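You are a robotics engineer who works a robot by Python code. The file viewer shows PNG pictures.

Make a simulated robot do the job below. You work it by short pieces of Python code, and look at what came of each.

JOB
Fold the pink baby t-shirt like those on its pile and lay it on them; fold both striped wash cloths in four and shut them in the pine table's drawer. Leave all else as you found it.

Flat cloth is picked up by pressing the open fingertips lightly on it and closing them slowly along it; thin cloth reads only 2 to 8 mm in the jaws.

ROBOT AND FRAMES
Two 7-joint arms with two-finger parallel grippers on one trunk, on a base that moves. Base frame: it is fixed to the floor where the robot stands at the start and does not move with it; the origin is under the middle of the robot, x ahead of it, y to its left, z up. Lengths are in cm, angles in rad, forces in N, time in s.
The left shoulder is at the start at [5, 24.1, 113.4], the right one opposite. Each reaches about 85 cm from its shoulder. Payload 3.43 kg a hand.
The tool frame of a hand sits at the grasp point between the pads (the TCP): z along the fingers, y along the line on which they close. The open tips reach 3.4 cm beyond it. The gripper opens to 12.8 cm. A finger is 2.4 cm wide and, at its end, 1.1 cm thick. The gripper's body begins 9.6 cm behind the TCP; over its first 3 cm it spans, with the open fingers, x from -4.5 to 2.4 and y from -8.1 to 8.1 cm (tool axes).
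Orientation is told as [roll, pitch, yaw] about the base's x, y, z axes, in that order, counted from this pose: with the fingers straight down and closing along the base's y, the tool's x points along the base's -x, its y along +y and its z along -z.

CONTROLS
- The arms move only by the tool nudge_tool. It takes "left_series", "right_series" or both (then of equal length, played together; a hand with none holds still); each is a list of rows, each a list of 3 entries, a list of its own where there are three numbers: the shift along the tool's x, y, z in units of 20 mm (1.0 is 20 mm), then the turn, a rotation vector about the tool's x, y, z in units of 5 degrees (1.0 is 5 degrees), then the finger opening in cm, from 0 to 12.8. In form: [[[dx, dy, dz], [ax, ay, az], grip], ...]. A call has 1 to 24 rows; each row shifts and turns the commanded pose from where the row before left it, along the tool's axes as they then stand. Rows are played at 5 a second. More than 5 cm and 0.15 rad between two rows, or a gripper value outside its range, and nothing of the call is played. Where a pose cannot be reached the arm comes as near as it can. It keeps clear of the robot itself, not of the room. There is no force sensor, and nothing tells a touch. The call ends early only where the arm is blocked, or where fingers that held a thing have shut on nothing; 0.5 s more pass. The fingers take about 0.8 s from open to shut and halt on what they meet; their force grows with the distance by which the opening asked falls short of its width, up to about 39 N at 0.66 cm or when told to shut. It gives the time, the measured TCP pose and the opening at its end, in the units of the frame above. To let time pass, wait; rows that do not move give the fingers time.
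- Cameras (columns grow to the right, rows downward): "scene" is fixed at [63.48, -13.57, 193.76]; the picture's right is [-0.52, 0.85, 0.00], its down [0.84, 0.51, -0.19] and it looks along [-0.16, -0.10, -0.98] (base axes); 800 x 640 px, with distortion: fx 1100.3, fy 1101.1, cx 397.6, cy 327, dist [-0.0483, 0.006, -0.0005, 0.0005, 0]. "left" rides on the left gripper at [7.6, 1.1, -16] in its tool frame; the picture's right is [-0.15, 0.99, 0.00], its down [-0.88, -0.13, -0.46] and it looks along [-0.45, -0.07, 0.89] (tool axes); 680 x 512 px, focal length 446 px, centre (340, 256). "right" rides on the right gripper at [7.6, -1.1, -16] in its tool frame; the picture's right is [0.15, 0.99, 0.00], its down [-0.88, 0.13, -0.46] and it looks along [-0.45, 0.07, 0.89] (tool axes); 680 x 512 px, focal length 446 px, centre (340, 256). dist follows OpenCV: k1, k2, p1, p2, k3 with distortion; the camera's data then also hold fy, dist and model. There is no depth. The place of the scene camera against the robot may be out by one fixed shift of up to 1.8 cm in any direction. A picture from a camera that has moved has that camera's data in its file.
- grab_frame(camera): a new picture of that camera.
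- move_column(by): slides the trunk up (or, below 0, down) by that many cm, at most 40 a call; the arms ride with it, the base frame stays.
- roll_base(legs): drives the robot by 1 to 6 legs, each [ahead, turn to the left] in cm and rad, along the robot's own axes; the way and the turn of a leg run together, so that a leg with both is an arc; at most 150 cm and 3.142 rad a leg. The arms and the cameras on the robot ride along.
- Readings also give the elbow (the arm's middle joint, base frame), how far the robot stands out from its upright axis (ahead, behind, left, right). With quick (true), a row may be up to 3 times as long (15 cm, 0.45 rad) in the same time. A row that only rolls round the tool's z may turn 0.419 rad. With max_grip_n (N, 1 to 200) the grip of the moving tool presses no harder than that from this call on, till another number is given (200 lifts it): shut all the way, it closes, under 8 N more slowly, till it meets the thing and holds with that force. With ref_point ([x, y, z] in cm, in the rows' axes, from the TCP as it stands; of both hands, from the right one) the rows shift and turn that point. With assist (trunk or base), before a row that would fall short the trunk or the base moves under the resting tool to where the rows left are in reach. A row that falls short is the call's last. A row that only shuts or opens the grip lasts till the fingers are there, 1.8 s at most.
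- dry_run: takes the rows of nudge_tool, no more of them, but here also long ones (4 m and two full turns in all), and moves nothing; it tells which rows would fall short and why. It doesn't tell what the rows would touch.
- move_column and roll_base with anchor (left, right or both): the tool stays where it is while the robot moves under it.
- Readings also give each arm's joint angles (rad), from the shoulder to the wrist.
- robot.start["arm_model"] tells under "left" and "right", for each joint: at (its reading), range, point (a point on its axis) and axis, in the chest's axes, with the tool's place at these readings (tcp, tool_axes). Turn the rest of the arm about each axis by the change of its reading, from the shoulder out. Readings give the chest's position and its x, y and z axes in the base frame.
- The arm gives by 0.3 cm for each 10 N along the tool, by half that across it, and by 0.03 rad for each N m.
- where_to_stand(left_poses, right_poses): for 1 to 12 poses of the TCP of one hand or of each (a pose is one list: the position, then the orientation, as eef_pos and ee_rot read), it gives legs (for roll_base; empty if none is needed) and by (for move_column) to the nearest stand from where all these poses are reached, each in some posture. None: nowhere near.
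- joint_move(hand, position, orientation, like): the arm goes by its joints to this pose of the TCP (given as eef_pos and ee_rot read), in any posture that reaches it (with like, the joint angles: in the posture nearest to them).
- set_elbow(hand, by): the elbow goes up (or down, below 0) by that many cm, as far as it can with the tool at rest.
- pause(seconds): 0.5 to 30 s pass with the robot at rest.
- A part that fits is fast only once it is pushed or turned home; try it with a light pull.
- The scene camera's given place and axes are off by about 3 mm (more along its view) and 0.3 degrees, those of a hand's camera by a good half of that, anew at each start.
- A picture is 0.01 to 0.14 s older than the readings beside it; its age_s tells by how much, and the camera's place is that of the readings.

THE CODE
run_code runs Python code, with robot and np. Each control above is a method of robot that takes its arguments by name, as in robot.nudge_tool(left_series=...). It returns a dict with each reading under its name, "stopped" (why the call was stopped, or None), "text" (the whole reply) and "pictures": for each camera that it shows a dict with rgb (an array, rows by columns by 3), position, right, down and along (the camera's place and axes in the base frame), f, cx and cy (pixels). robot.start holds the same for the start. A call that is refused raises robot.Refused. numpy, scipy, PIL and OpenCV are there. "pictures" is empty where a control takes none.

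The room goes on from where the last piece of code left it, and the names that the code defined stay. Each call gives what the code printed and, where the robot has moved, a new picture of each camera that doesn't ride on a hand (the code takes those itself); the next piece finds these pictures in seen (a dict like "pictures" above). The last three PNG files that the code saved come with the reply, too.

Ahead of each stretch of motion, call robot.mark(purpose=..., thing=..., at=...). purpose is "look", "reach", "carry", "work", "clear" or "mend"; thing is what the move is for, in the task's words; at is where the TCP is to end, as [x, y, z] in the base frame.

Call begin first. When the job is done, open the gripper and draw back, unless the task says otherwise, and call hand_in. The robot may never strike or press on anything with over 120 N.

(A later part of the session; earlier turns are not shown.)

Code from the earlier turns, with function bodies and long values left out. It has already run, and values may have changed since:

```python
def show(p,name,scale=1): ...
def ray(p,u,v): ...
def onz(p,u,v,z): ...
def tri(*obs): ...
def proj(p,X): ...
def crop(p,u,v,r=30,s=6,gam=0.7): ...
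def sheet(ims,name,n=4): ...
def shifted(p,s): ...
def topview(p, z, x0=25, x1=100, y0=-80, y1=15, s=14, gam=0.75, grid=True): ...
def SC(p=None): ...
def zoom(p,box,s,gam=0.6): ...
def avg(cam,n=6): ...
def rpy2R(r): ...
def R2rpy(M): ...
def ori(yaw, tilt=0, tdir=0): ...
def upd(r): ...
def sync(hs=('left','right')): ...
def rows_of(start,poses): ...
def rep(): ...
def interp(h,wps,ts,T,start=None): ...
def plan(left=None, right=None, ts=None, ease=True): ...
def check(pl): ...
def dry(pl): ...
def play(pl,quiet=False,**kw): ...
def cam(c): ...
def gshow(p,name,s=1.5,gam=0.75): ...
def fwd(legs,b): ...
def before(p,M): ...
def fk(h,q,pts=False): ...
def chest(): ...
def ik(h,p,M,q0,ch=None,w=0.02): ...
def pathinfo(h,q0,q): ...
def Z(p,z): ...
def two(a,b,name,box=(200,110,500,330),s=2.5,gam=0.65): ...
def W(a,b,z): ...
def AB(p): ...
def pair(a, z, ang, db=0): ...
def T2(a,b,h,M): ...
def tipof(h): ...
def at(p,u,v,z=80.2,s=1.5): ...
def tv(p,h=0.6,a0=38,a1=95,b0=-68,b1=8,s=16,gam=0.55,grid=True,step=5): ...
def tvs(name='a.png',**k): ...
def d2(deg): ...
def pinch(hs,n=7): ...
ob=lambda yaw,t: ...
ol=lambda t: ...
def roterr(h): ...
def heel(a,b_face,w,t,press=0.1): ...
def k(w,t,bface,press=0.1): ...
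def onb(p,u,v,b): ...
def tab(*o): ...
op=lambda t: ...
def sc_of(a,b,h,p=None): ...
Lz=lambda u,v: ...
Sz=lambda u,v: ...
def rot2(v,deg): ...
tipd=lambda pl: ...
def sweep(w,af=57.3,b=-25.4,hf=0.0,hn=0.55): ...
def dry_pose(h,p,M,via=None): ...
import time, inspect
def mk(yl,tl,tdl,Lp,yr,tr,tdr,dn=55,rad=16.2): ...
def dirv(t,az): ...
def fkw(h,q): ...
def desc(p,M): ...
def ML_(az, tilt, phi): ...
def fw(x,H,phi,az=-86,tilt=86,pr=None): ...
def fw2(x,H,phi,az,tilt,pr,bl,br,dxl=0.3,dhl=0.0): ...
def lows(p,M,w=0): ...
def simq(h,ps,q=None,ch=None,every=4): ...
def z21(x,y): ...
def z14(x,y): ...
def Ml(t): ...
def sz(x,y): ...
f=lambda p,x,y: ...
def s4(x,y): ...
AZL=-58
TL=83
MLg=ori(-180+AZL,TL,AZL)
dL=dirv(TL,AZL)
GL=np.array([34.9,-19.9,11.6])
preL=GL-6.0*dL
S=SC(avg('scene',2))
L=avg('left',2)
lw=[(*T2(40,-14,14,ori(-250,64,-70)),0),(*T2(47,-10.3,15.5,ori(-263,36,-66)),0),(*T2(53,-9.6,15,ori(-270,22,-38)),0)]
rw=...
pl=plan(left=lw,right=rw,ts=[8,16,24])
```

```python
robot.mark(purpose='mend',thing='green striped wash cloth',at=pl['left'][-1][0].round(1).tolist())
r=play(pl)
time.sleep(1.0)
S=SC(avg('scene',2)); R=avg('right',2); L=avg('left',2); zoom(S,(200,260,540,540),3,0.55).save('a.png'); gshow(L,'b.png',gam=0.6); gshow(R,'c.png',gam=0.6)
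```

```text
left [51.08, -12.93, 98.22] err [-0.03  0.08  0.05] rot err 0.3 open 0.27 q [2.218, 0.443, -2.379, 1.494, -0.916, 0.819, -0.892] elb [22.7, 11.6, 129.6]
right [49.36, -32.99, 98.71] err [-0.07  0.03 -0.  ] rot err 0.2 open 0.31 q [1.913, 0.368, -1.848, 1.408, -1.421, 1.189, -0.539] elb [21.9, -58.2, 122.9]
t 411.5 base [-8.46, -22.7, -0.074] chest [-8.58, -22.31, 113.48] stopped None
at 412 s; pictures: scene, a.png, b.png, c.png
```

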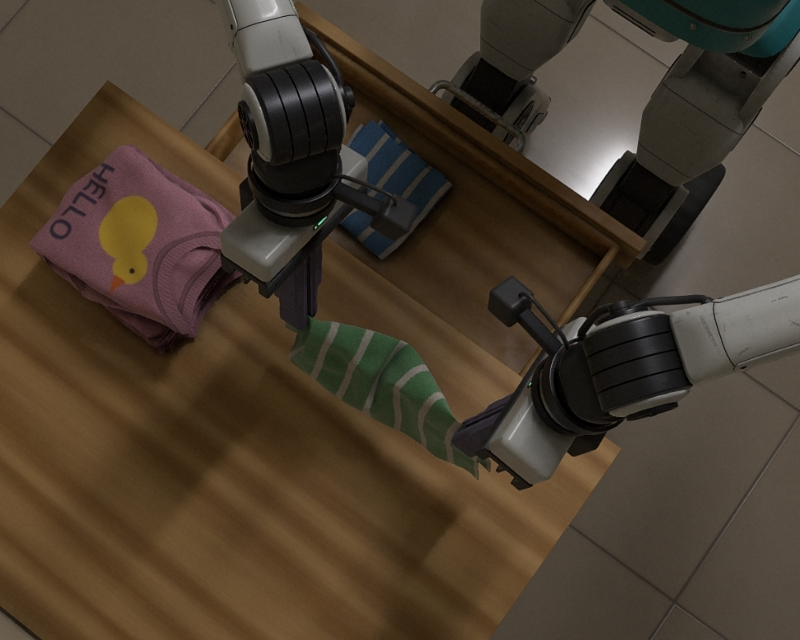

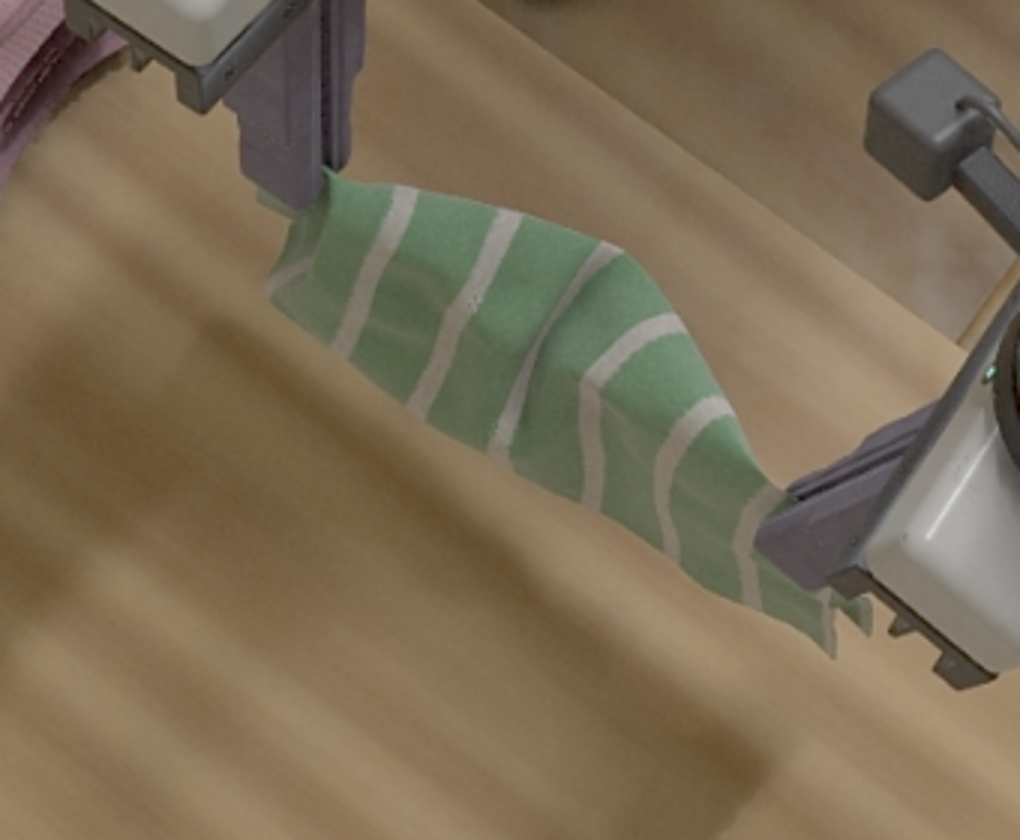

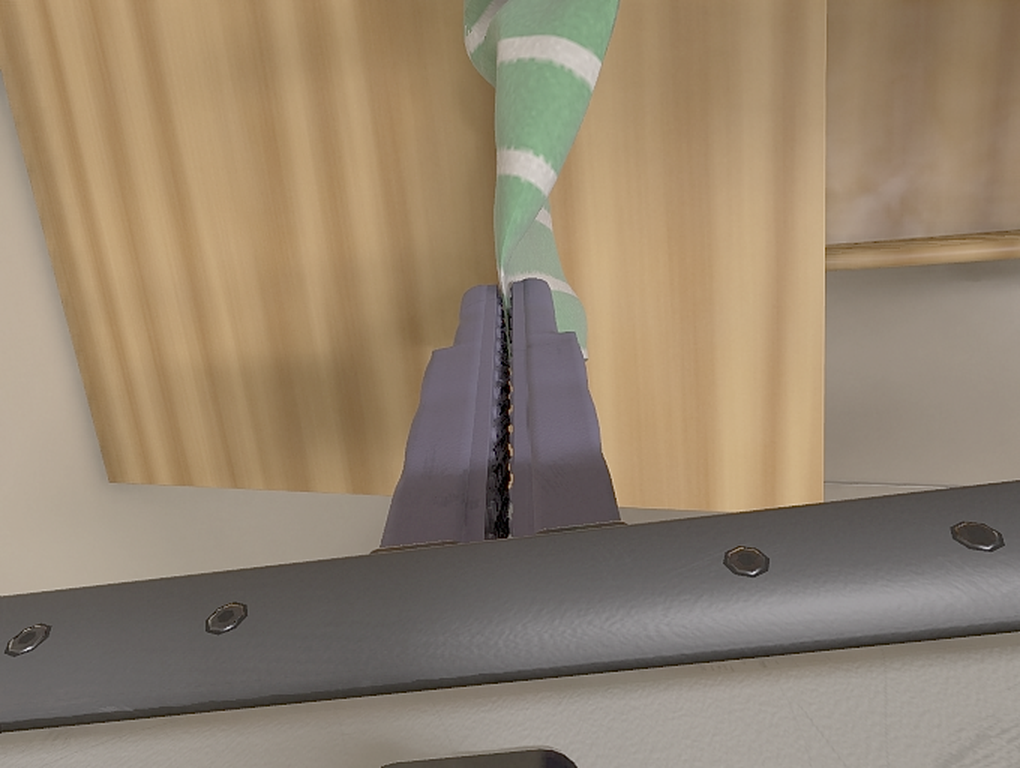

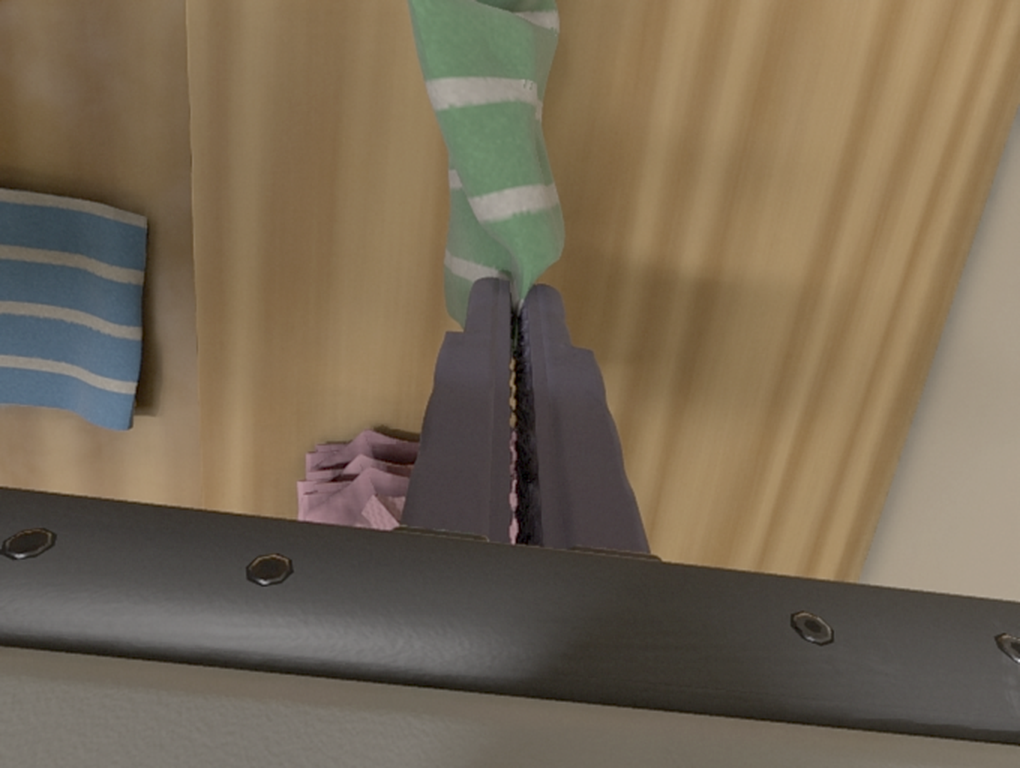

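```python
pl=plan(left=[(*T2(57,-8.6,12.3,ori(-270,22,-38)),0)],right=[(*T2(57,-28.8,13.6,ori(-75,19,-5)),0)],ts=[8]); dry(pl)
robot.mark(purpose='mend',thing='green striped wash cloth',at=pl['right'][-1][0].round(1).tolist())
r=play(pl)
time.sleep(1.0)
S=SC(avg('scene',3)); R=avg('right',2); L=avg('left',2); zoom(S,(220,320,500,540),4,0.55).save('a.png'); gshow(L,'b.png',gam=0.6); gshow(R,'c.png',gam=0.6)
```

```text
left 8 max step 0.7 cm 0.000 rad
right 8 max step 0.6 cm 0.050 rad
every row is in reach
left [55.11, -12.34, 95.54] err [-0.07 -0.    0.07] rot err 0.3 open 0.27 q [2.002, 0.463, -2.189, 1.295, -1.059, 0.922, -0.939] elb [25.4, 11.7, 124.2]
right [53.29, -33.25, 96.84] err [-0.09 -0.1   0.01] rot err 0.3 open 0.31 q [1.873, 0.176, -1.904, 1.141, -1.47, 1.274, -0.873] elb [23.9, -52.5, 121.9]
t 414.0 base [-8.46, -22.7, -0.074] chest [-8.59, -22.34, 113.36] stopped None
at 415 s; pictures: scene, a.png, b.png, c.png
```

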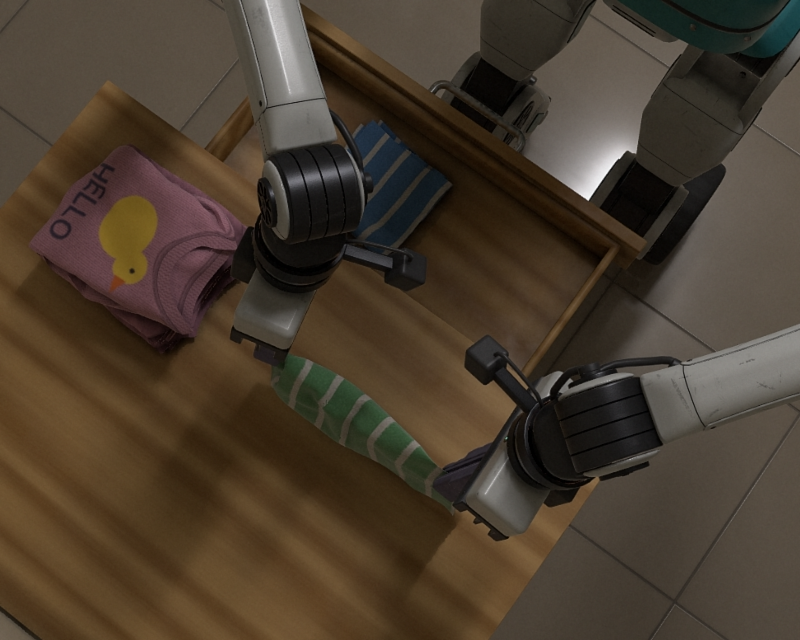

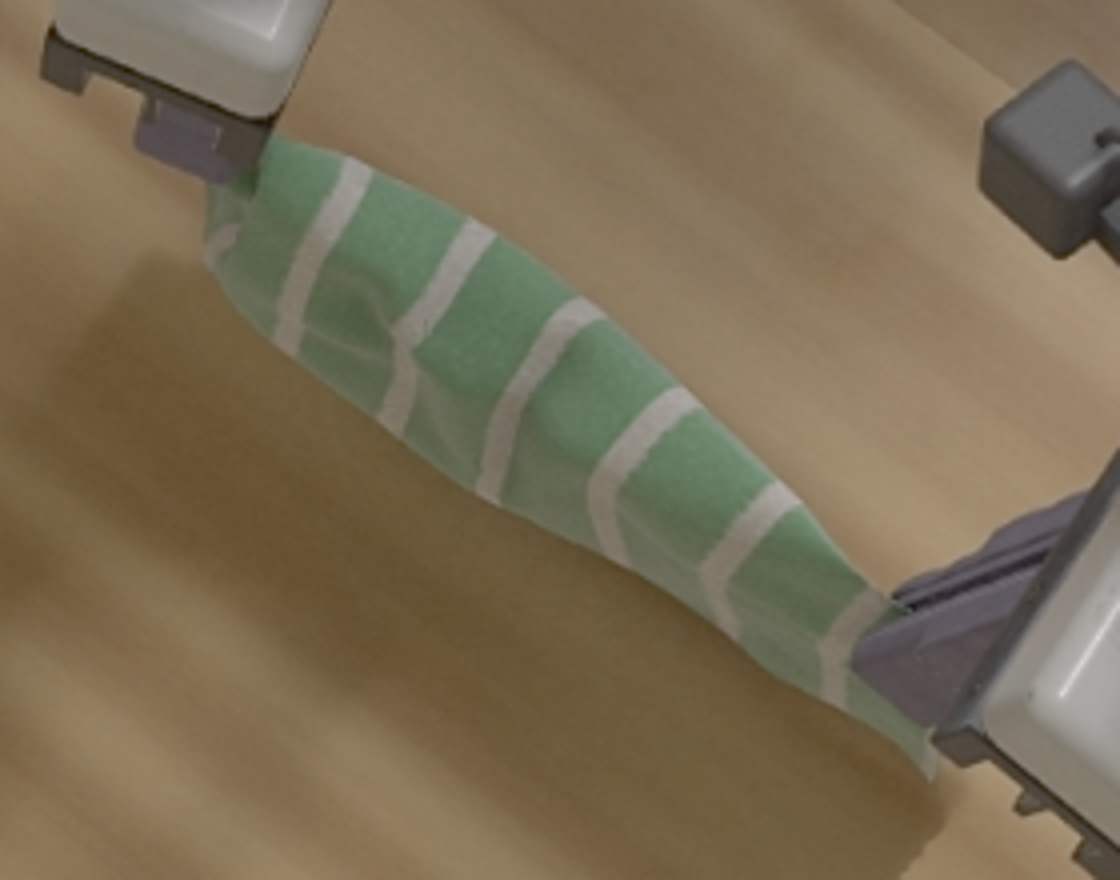

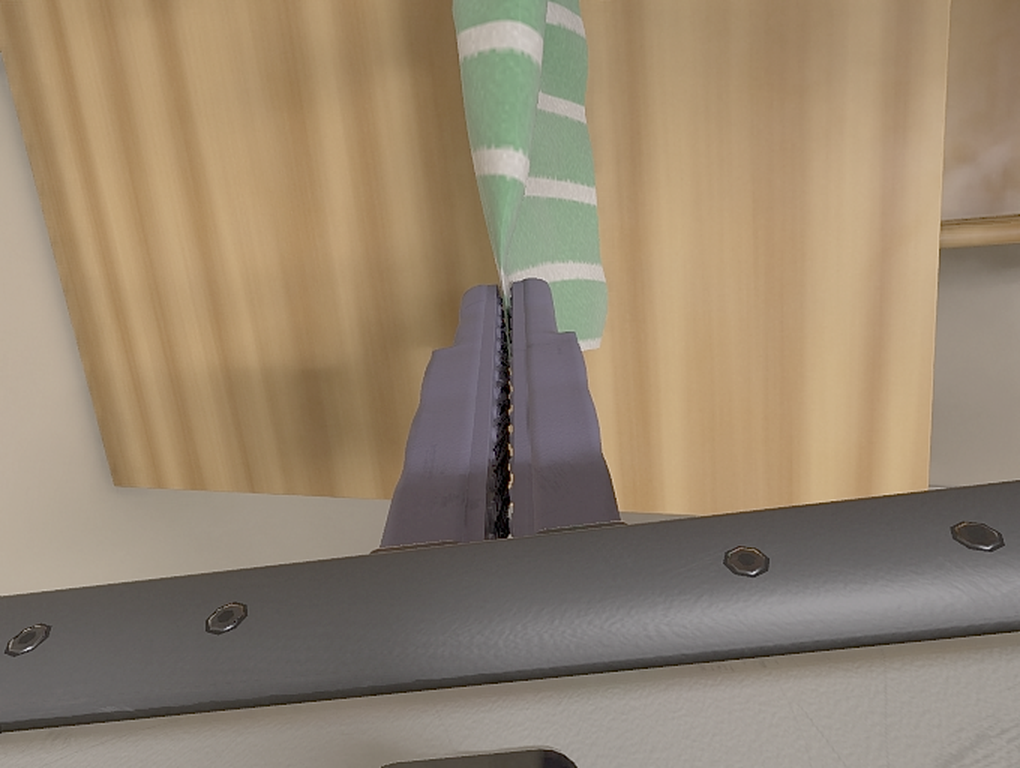

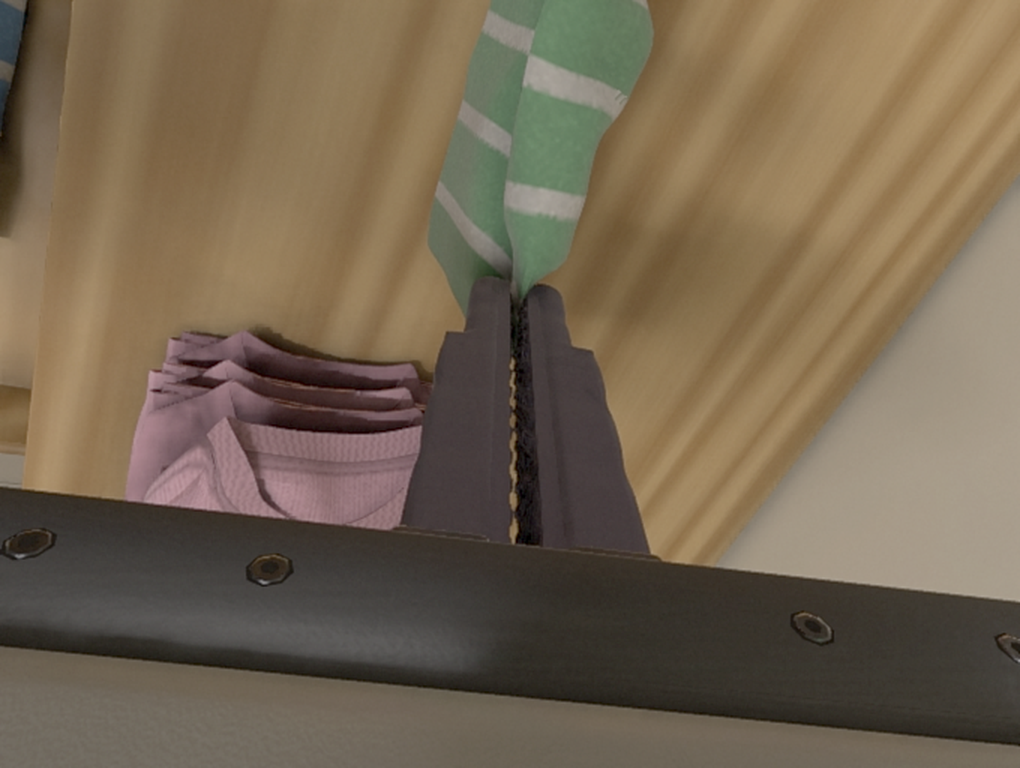

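```python
def LR(a,H,t,k):
    # k: 0 hanging .. 1 lying; the right pinch is 1.3 cm shallower
    tl=np.degrees(np.arctan(np.hypot(np.tan(np.radians(t)),np.tan(np.radians(13))))); az=-np.degrees(np.arctan2(np.tan(np.radians(13)),np.tan(np.radians(t))))
    return (*T2(a,-8.6,H,ori(-270,tl,az)),0),(*T2(a-1.2*k,-28.8,H+1.3*(1-k)**1,ori(-75-10*k,t,-3)),0)
wp=[LR(60.5,11.3,24,0),LR(58.7,9.2,27,0.15),LR(55.2,7.2,31,0.45),LR(51.5,4.2,35,0.8),LR(48.8,1.35,38,1)]
pl=plan(left=[w[0] for w in wp],right=[w[1] for w in wp],ts=[5,9,13,18,23]); dry(pl); print(tipd(pl))
r=play(pl)
S=tvs('a.png',a0=40,a1=66,b0=-38,b1=0,s=28,step=2); R=avg('right',2); L=avg('left',2); gshow(L,'b.png',gam=0.6); gshow(R,'c.png',gam=0.6)
```

```text
left 23 max step 1.4 cm 0.022 rad
right 23 max step 1.5 cm 0.026 rad
every row is in reach
[20.2, 20.2, 20.2, 20.2, 20.2, 20.2, 20.2, 20.2, 20.2, 20.2, 20.2, 20.2, 20.2, 20.2, 20.2, 20.2, 20.2, 20.2, 20.2, 20.2, 20.2, 20.2, 20.2]
left [45.82, -11.76, 84.11] err [-0.12  0.    0.1 ] rot err 0.2 open 0.27 q [1.761, 0.721, -2.182, 2.002, -2.436, 0.812, 0.162] elb [23.8, 18.7, 116.9]
right [42.87, -32.36, 84.09] err [-0.16 -0.07  0.04] rot err 0.3 open 0.31 q [1.789, 0.26, -2.166, 1.881, -2.253, 1.145, 0.251] elb [23.9, -55.4, 118.9]
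t 419.9 base [-8.46, -22.7, -0.074] chest [-8.59, -22.34, 113.42] stopped None
at 420 s; pictures: scene, a.png, b.png, c.png
```

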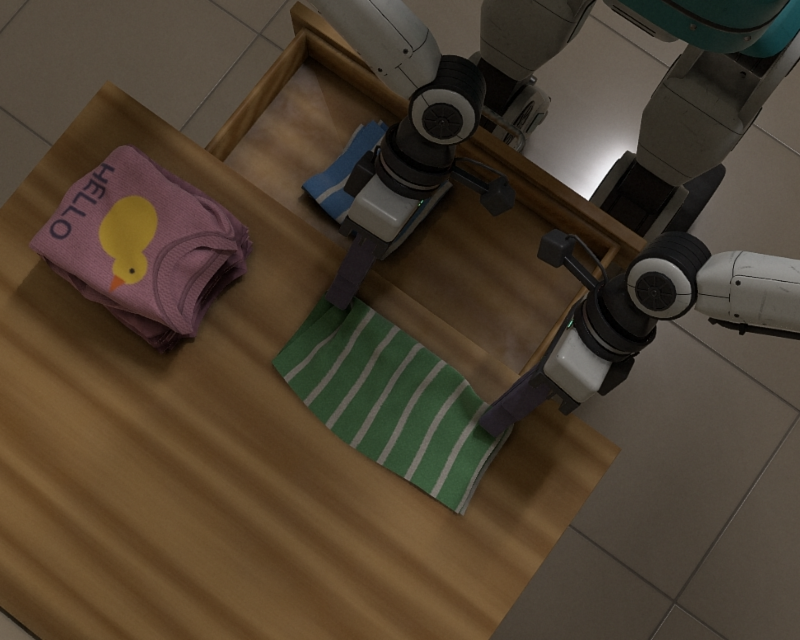

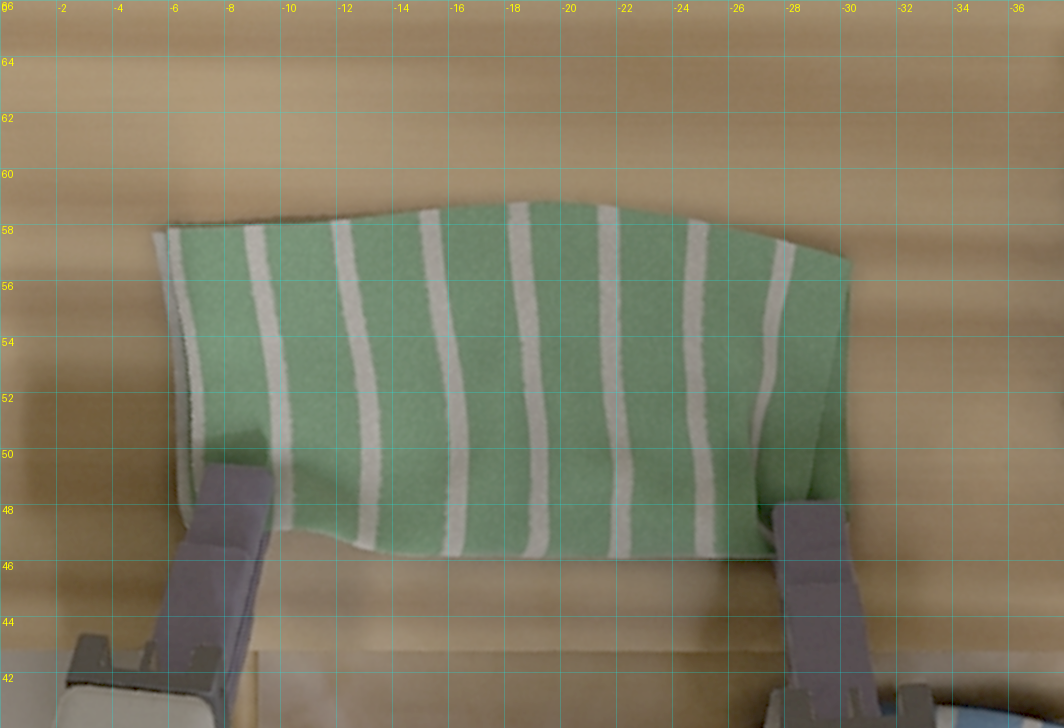

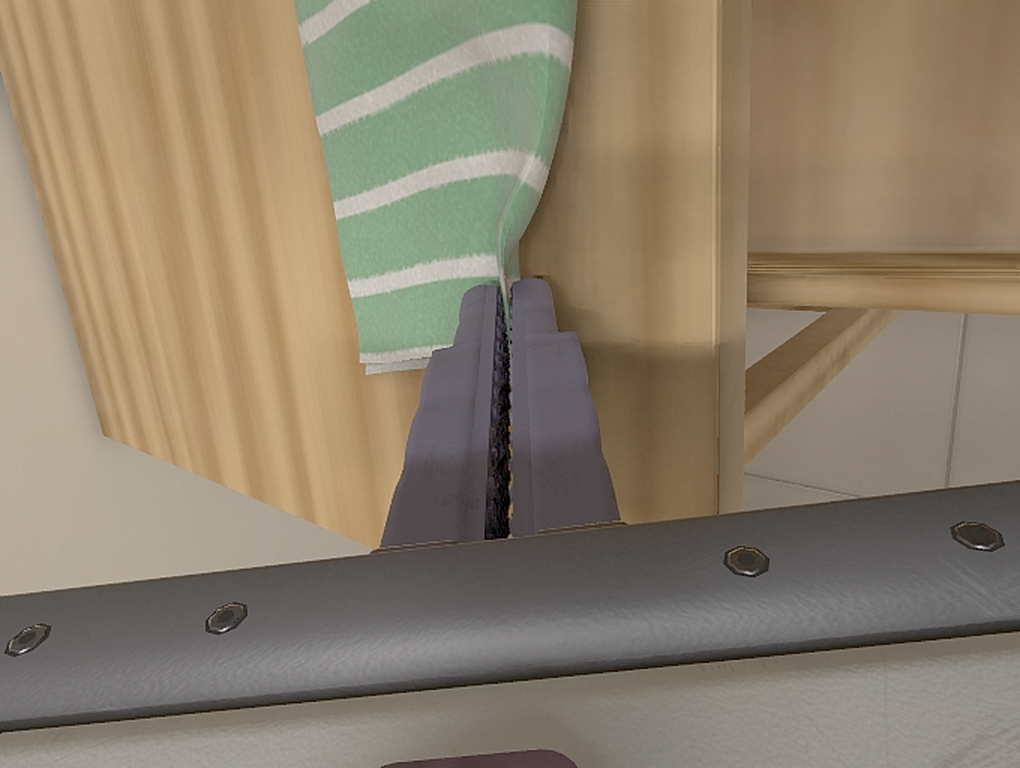

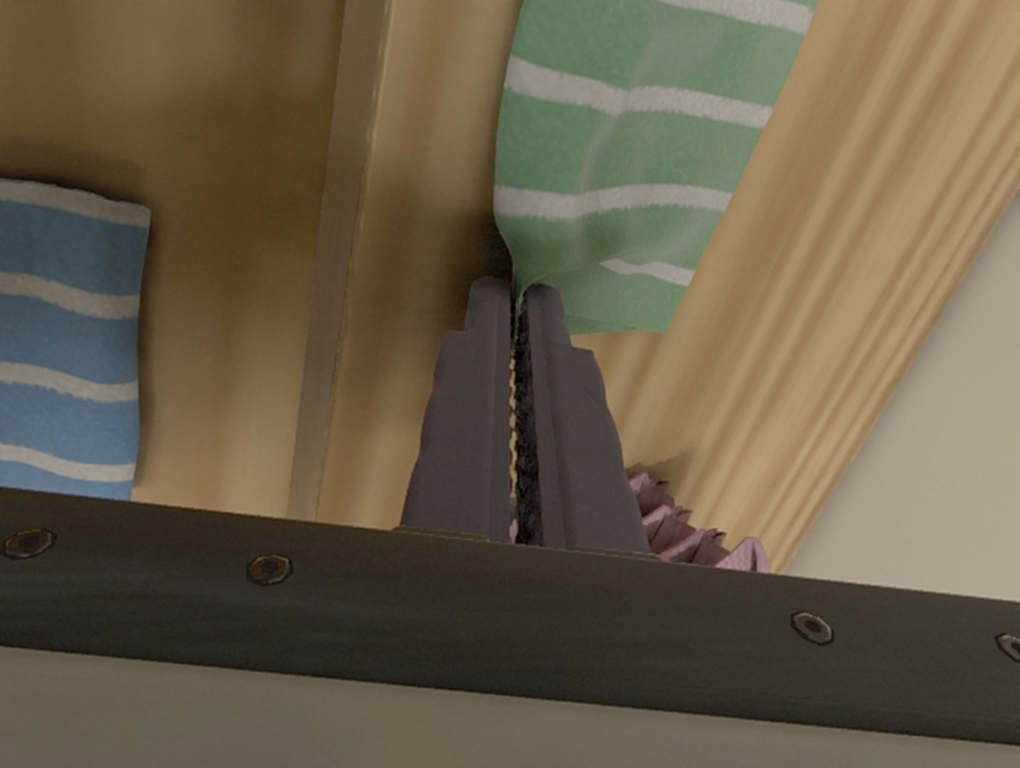

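```python
lw=[(*T2(48.4,-8.6,1.45,ori(-270,36,-18)),1.3),(*T2(46.9,-8.6,1.4,ori(-270,14,-35)),3.5),(*T2(44.2,-8.6,1.1,ori(-270,11,-40)),3.5),(*T2(44,-9,5,ori(-277,10,-40)),4)]
rw=[(*T2(47.2,-28.8,1.45,ori(-85,35,-3)),1.3),(*T2(45.9,-28.8,1.4,ori(-88,12,0)),3.0),(*T2(43.6,-28.8,1.1,ori(-88,9,0)),3.0),(*T2(42,-30.5,5,ori(-88,9,0)),3.0)]
pl=plan(left=lw,right=rw,ts=[2,8,13,17],ease=False); pl['left'][0][2]=1.2; pl['right'][0][2]=1.2; dry(pl)
robot.mark(purpose='clear',thing='green striped wash cloth',at=pl['right'][-1][0].round(1).tolist())
r=play(pl)
S=tvs('a.png',a0=40,a1=66,b0=-38,b1=0,s=28,step=2); R=avg('right',3); L=avg('left',3); gshow(L,'b.png',gam=0.6); gshow(R,'c.png',gam=0.6)
```

```text
left 17 max step 1.4 cm 0.067 rad
right 17 max step 1.6 cm 0.068 rad
every row is in reach
left [42.58, -12.13, 88.36] err [-0.12 -0.   -0.01] rot err 0.3 open 3.9 q [1.911, 0.583, -2.089, 1.724, -1.393, 1.054, -0.649] elb [24.9, 15.0, 121.5]
right [38.76, -33.87, 88.36] err [-0.09 -0.1  -0.02] rot err 0.2 open 3.0 q [1.868, 0.387, -2.0, 1.728, -1.492, 1.183, -0.305] elb [22.1, -58.9, 121.3]
t 423.8 base [-8.46, -22.7, -0.074] chest [-8.58, -22.33, 113.52] stopped None
at 424 s; pictures: scene, a.png, b.png, c.png
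```

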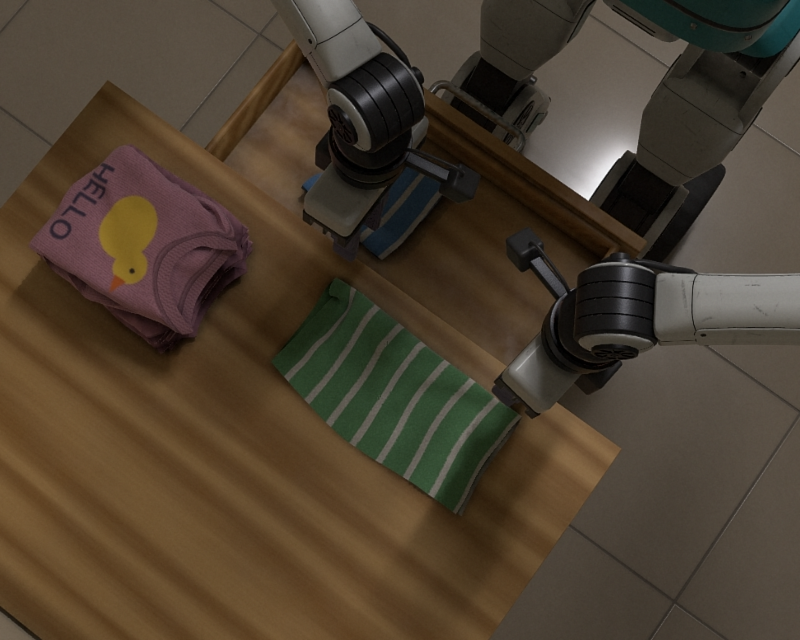

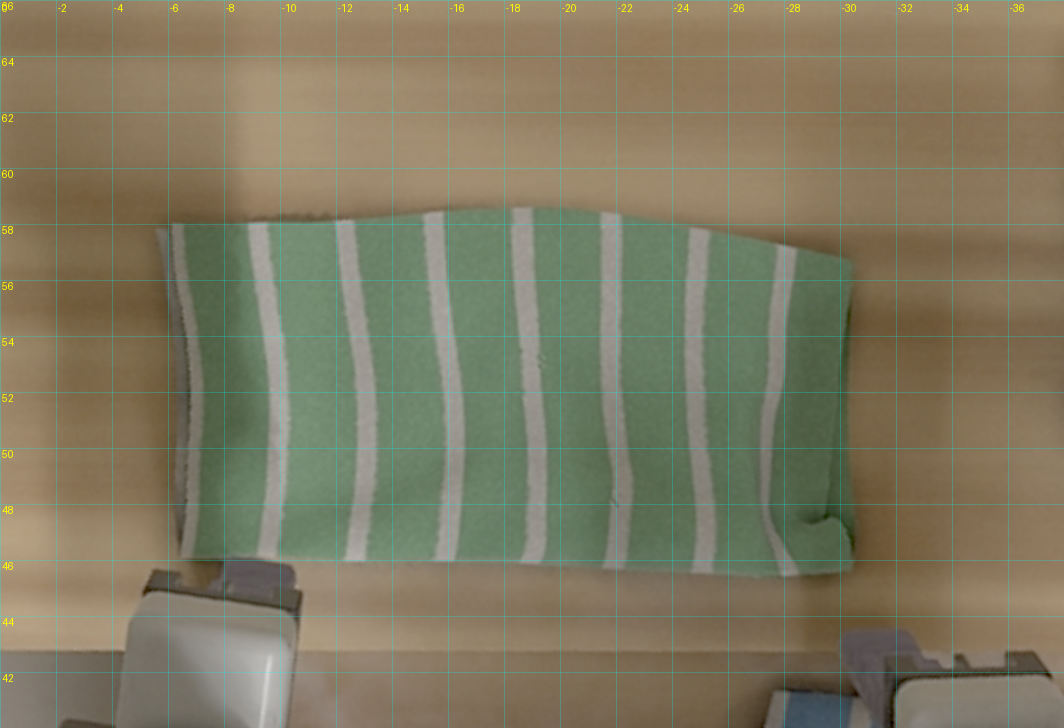

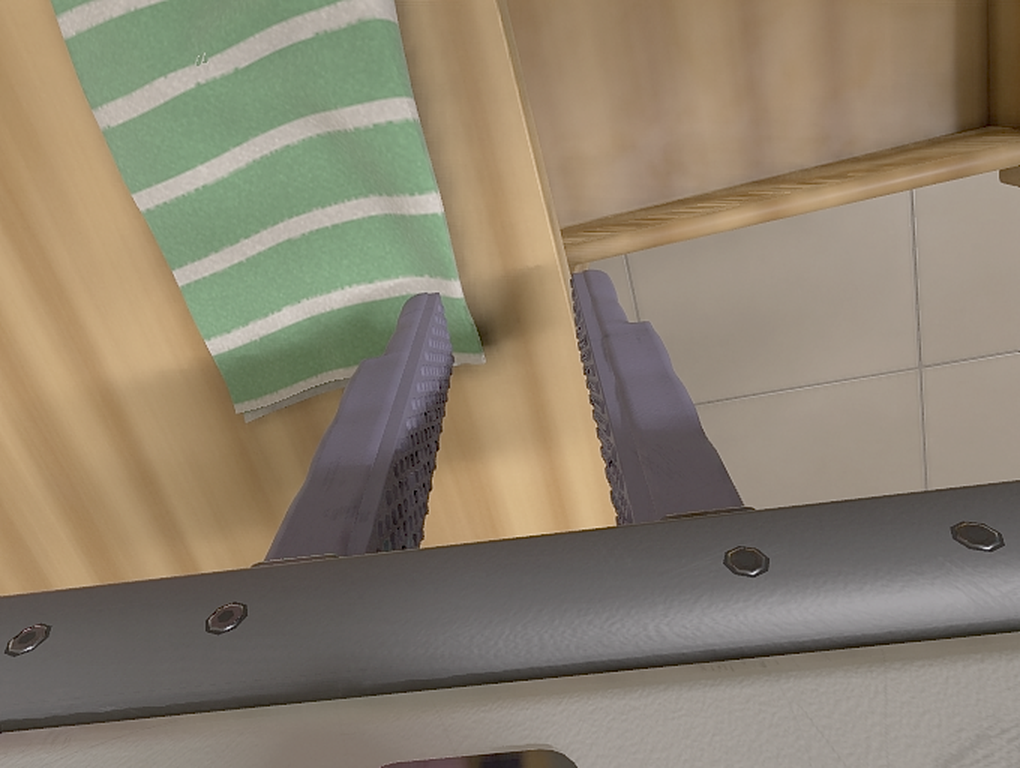

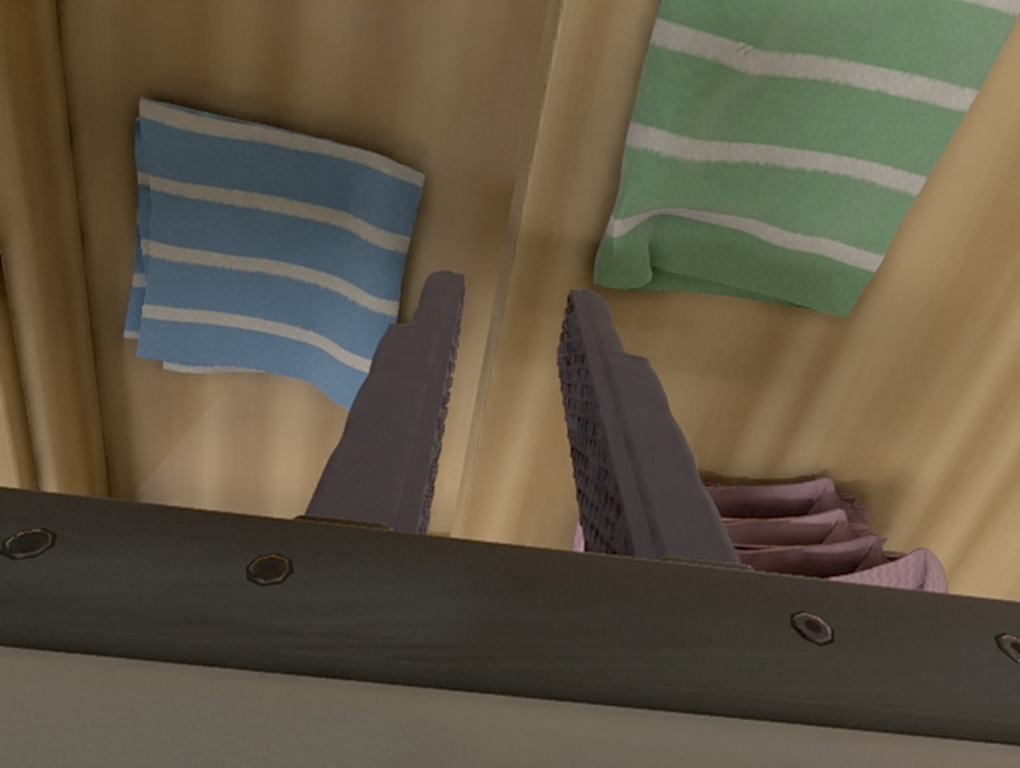

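```python
Mg=ori(-359,0,0)
lw=[(*T2(47.5,-12.5,7,ori(-318,5,-40)),6),(*T2(51.2,-18.4,3.2,Mg),8)]
rw=[(*T2(29,-33,5,ori(-90,8,0)),2.4),(*T2(18.6,-32.5,-1,ori(-90,9,0)),2.2)]
pl=plan(left=lw,right=rw,ts=[7,15]); dry(pl)
robot.mark(purpose='reach',thing='green striped wash cloth',at=T2(51.2,-18.4,0,Mg)[0].round(1).tolist())
r=play(pl)
L=avg('left',3); gshow(L,'b.png'); tv(L,h=0.6,a0=42,a1=64,b0=-34,b1=-2,s=30,gam=0.6,step=2).save('c.png')
```

```text
left 15 max step 1.1 cm 0.122 rad
right 15 max step 2.0 cm 0.007 rad
every row is in reach
left [49.44, -22.47, 86.71] err [-0.1   0.03  0.09] rot err 0.2 open 8.11 q [1.662, 0.066, -1.897, 0.915, -1.3, 1.374, -2.321] elb [29.1, -0.9, 115.59]
right [15.3, -34.0, 82.45] err [-0.07 -0.14  0.07] rot err 0.2 open 2.3 q [1.813, 0.347, -2.128, 2.508, -1.963, 1.203, 0.649] elb [22.9, -57.9, 119.5]
t 428.0 base [-8.46, -22.7, -0.074] chest [-8.59, -22.33, 113.45] stopped None
at 428 s; pictures: scene, b.png, c.png
```

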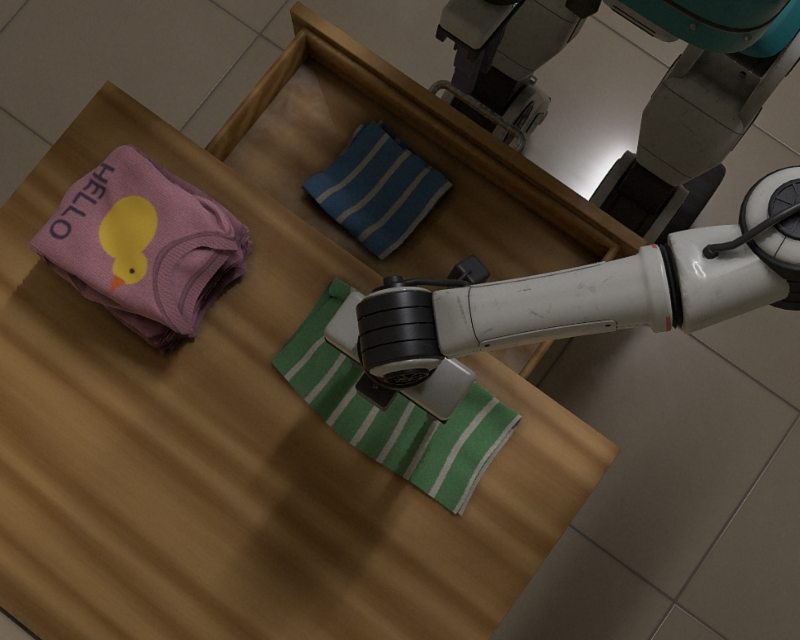

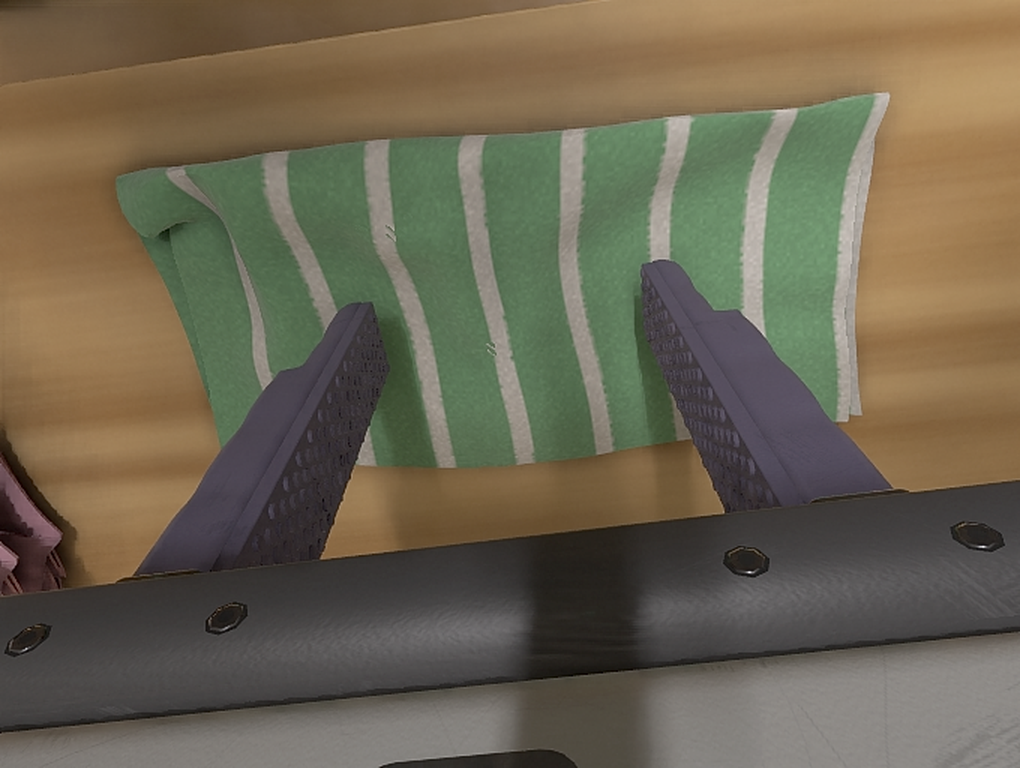

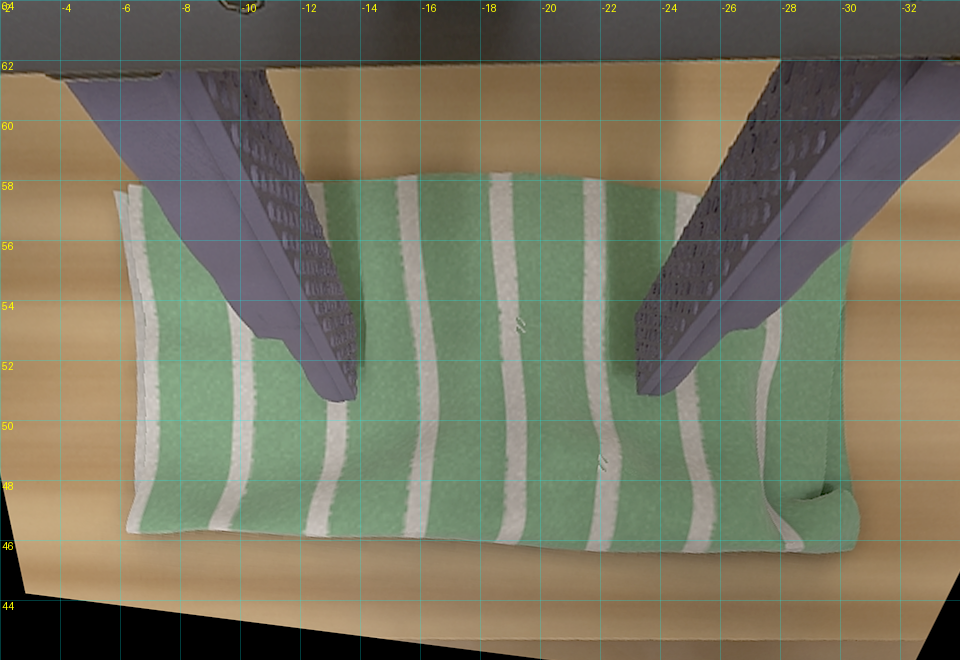

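```python
Mg=ori(-360.5,0,0)
robot.mark(purpose='work',thing='green striped wash cloth',at=T2(51.3,-18.85,0,Mg)[0].round(1).tolist())
r=play(plan(left=[(*T2(51.3,-18.85,-0.05,Mg),8)],ts=[5])); print(tipof('left'))
r=pinch(['left'],9); rep(); print(tipof('left'))
L=avg('left',3); gshow(L,'b.png')
```

```text
left [49.58, -22.88, 83.61] err [-0.02  0.08  0.24] rot err 0.1 open 7.88 q [1.6, 0.035, -1.911, 0.86, -1.325, 1.335, -2.363] elb [29.1, -1.8, 113.7]
right [15.28, -33.99, 82.44] err [-0.09 -0.13  0.06] rot err 0.2 open 2.3 q [1.812, 0.346, -2.128, 2.508, -1.963, 1.203, 0.651] elb [23.0, -57.8, 119.5]
t 429.8 base [-8.46, -22.7, -0.074] chest [-8.62, -22.33, 113.45] stopped None
[ 51.28 -18.78   0.19]
left [49.57, -22.93, 83.62] err [-0.03  0.03  0.25] rot err 0.6 open 0.39 q [1.602, 0.042, -1.909, 0.876, -1.328, 1.326, -2.353] elb [29.1, -1.6, 113.7]
right [15.29, -33.99, 82.46] err [-0.08 -0.13  0.08] rot err 0.2 open 2.3 q [1.813, 0.346, -2.128, 2.508, -1.963, 1.203, 0.651] elb [22.9, -57.8, 119.5]
t 435.2 base [-8.46, -22.7, -0.074] chest [-8.62, -22.33, 113.45] stopped None
[ 51.3  -18.84   0.2 ]
at 435 s; pictures: scene, b.png
```

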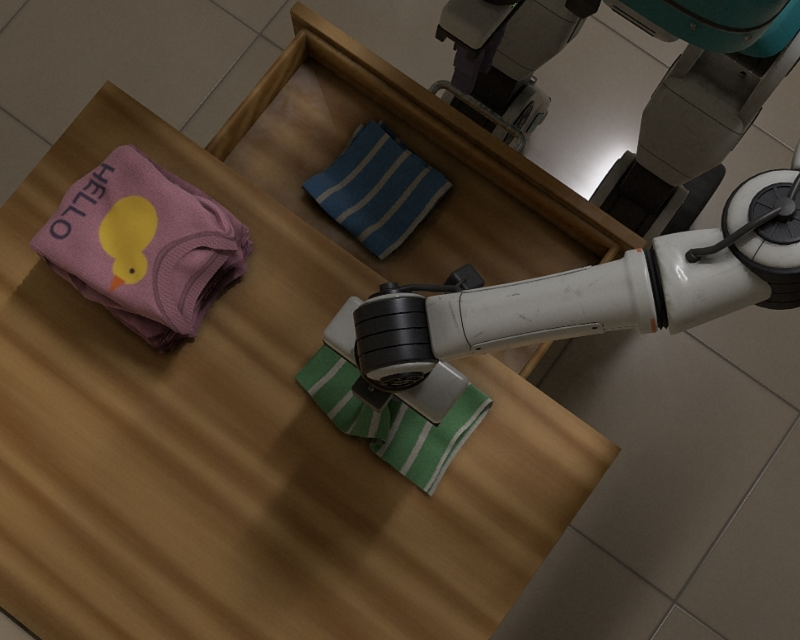

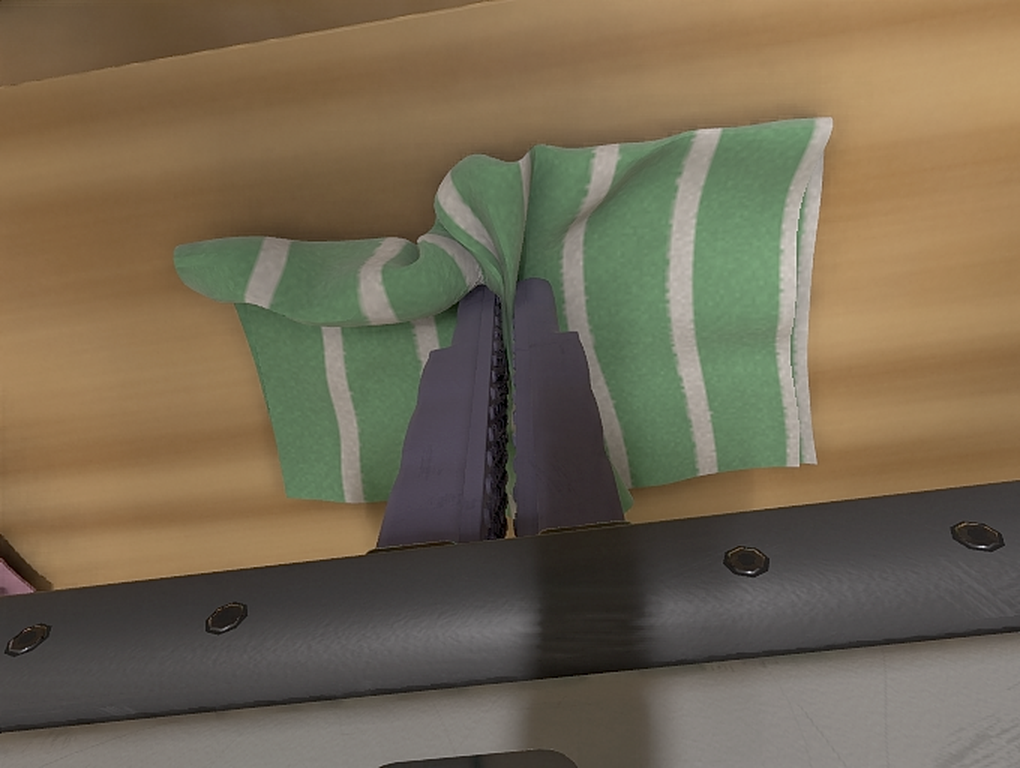

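```python
robot.mark(purpose='mend',thing='green striped wash cloth',at=T2(51.3,-18.85,0,Mg)[0].round(1).tolist())
r=play(plan(left=[(None,None,9.0)],ts=[4],ease=False)); print(tipof('left'))
L=avg('left',3); gshow(L,'b.png'); tv(L,h=0.6,a0=42,a1=64,b0=-34,b1=-2,s=30,gam=0.6,step=2).save('c.png')
```

```text
left [49.59, -22.95, 83.61] err [-0.01  0.01  0.24] rot err 0.5 open 8.93 q [1.6, 0.035, -1.909, 0.866, -1.328, 1.332, -2.363] elb [29.1, -1.8, 113.7]
right [15.28, -33.99, 82.46] err [-0.09 -0.13  0.08] rot err 0.2 open 2.3 q [1.813, 0.346, -2.128, 2.508, -1.963, 1.203, 0.651] elb [22.9, -57.8, 119.5]
t 437.2 base [-8.46, -22.7, -0.074] chest [-8.62, -22.33, 113.45] stopped None
[ 51.31 -18.85   0.19]
at 437 s; pictures: scene, b.png, c.png
```

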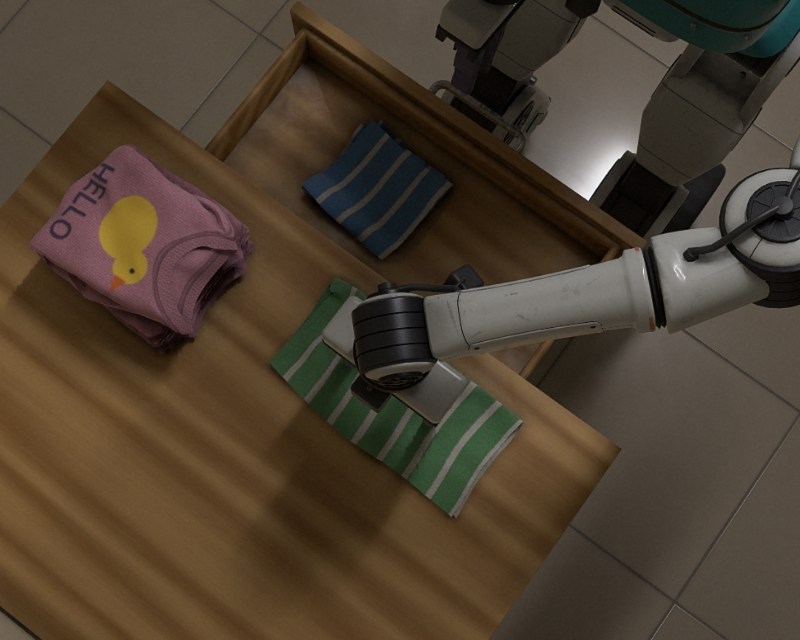

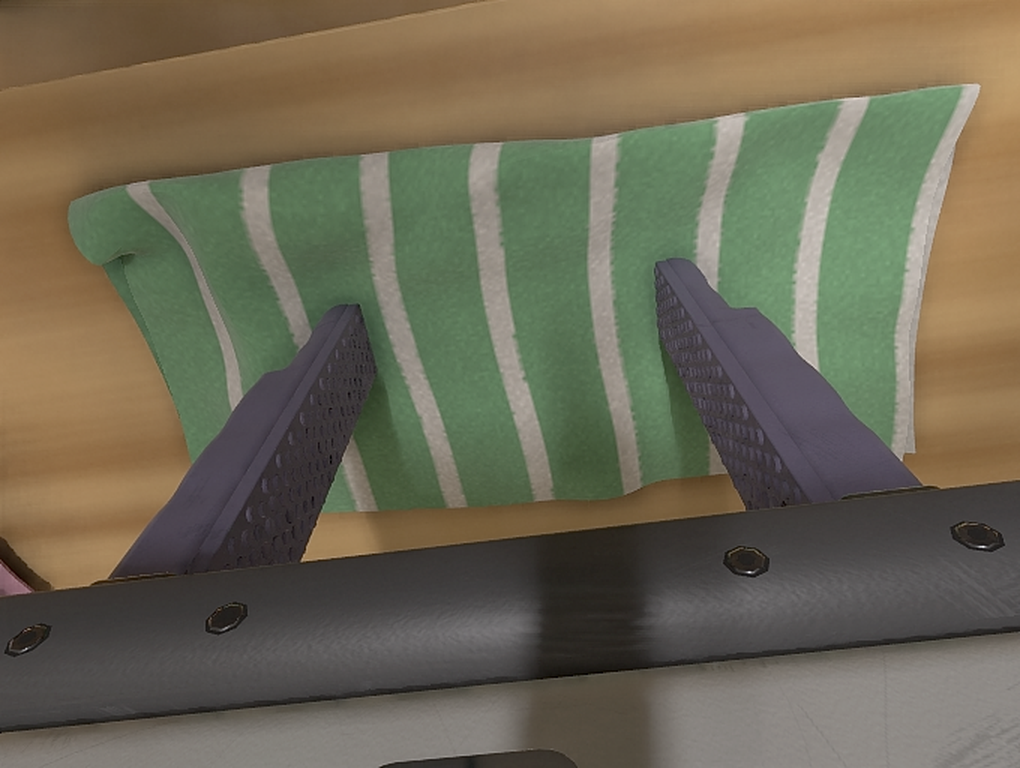

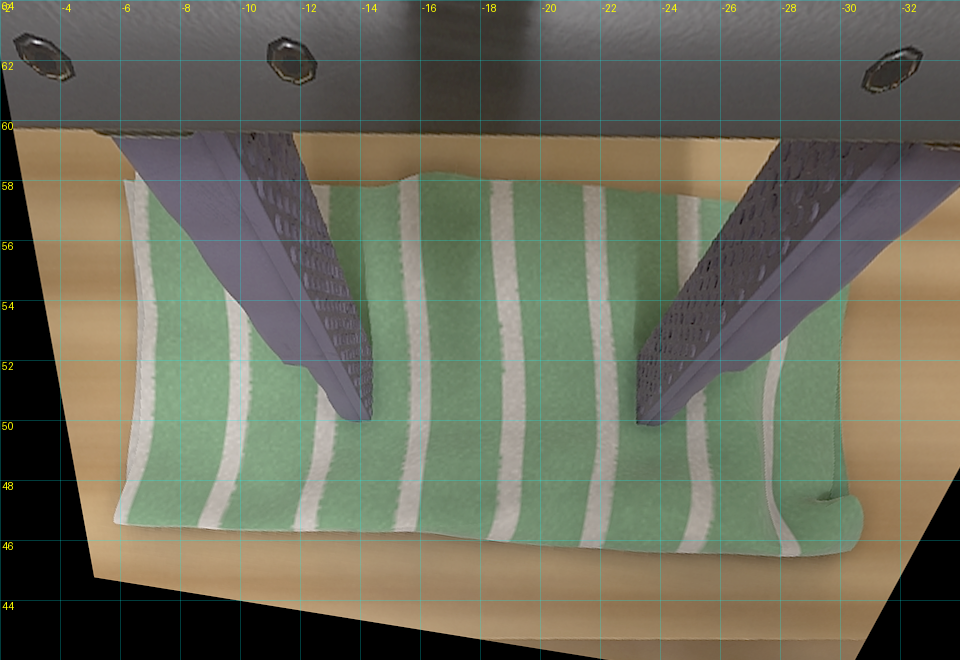

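```python
Mg=ori(-361.5,0,0)
robot.mark(purpose='work',thing='green striped wash cloth',at=T2(48.8,-18.7,0,Mg)[0].round(1).tolist())
r=play(plan(left=[(*T2(51.0,-18.85,1.7,Mg),9),(*T2(49.0,-18.7,1.9,Mg),7.2),(*T2(48.8,-18.7,-0.05,Mg),7.2)],ts=[3,6,10],ease=False)); print(tipof('left'))
r=pinch(['left'],7); rep(); print(tipof('left'))
S=SC(avg('scene',2)); L=avg('left',3); gshow(L,'b.png'); zoom(S,(260,280,540,520),4,0.55).save('a.png')
```

```text
left [47.07, -22.56, 83.61] err [-0.05  0.04  0.24] rot err 0.2 open 7.14 q [1.642, 0.106, -1.944, 1.059, -1.323, 1.286, -2.271] elb [29.2, 0.4, 115.0]
right [15.29, -33.99, 82.47] err [-0.08 -0.13  0.09] rot err 0.2 open 2.3 q [1.812, 0.346, -2.129, 2.506, -1.967, 1.203, 0.651] elb [23.0, -57.8, 119.6]
t 439.5 base [-8.46, -22.7, -0.074] chest [-8.61, -22.33, 113.53] stopped None
[ 48.76 -18.67   0.19]
left [47.14, -22.57, 83.65] err [0.02 0.03 0.28] rot err 0.4 open 0.39 q [1.642, 0.105, -1.944, 1.054, -1.323, 1.29, -2.269] elb [29.2, 0.4, 115.0]
right [15.29, -33.99, 82.46] err [-0.08 -0.13  0.08] rot err 0.2 open 2.3 q [1.812, 0.346, -2.129, 2.506, -1.967, 1.203, 0.651] elb [23.0, -57.8, 119.6]
t 448.3 base [-8.46, -22.7, -0.074] chest [-8.62, -22.32, 113.52] stopped None
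[ 48.83 -18.67   0.23]
at 448 s; pictures: scene, b.png, a.png
```

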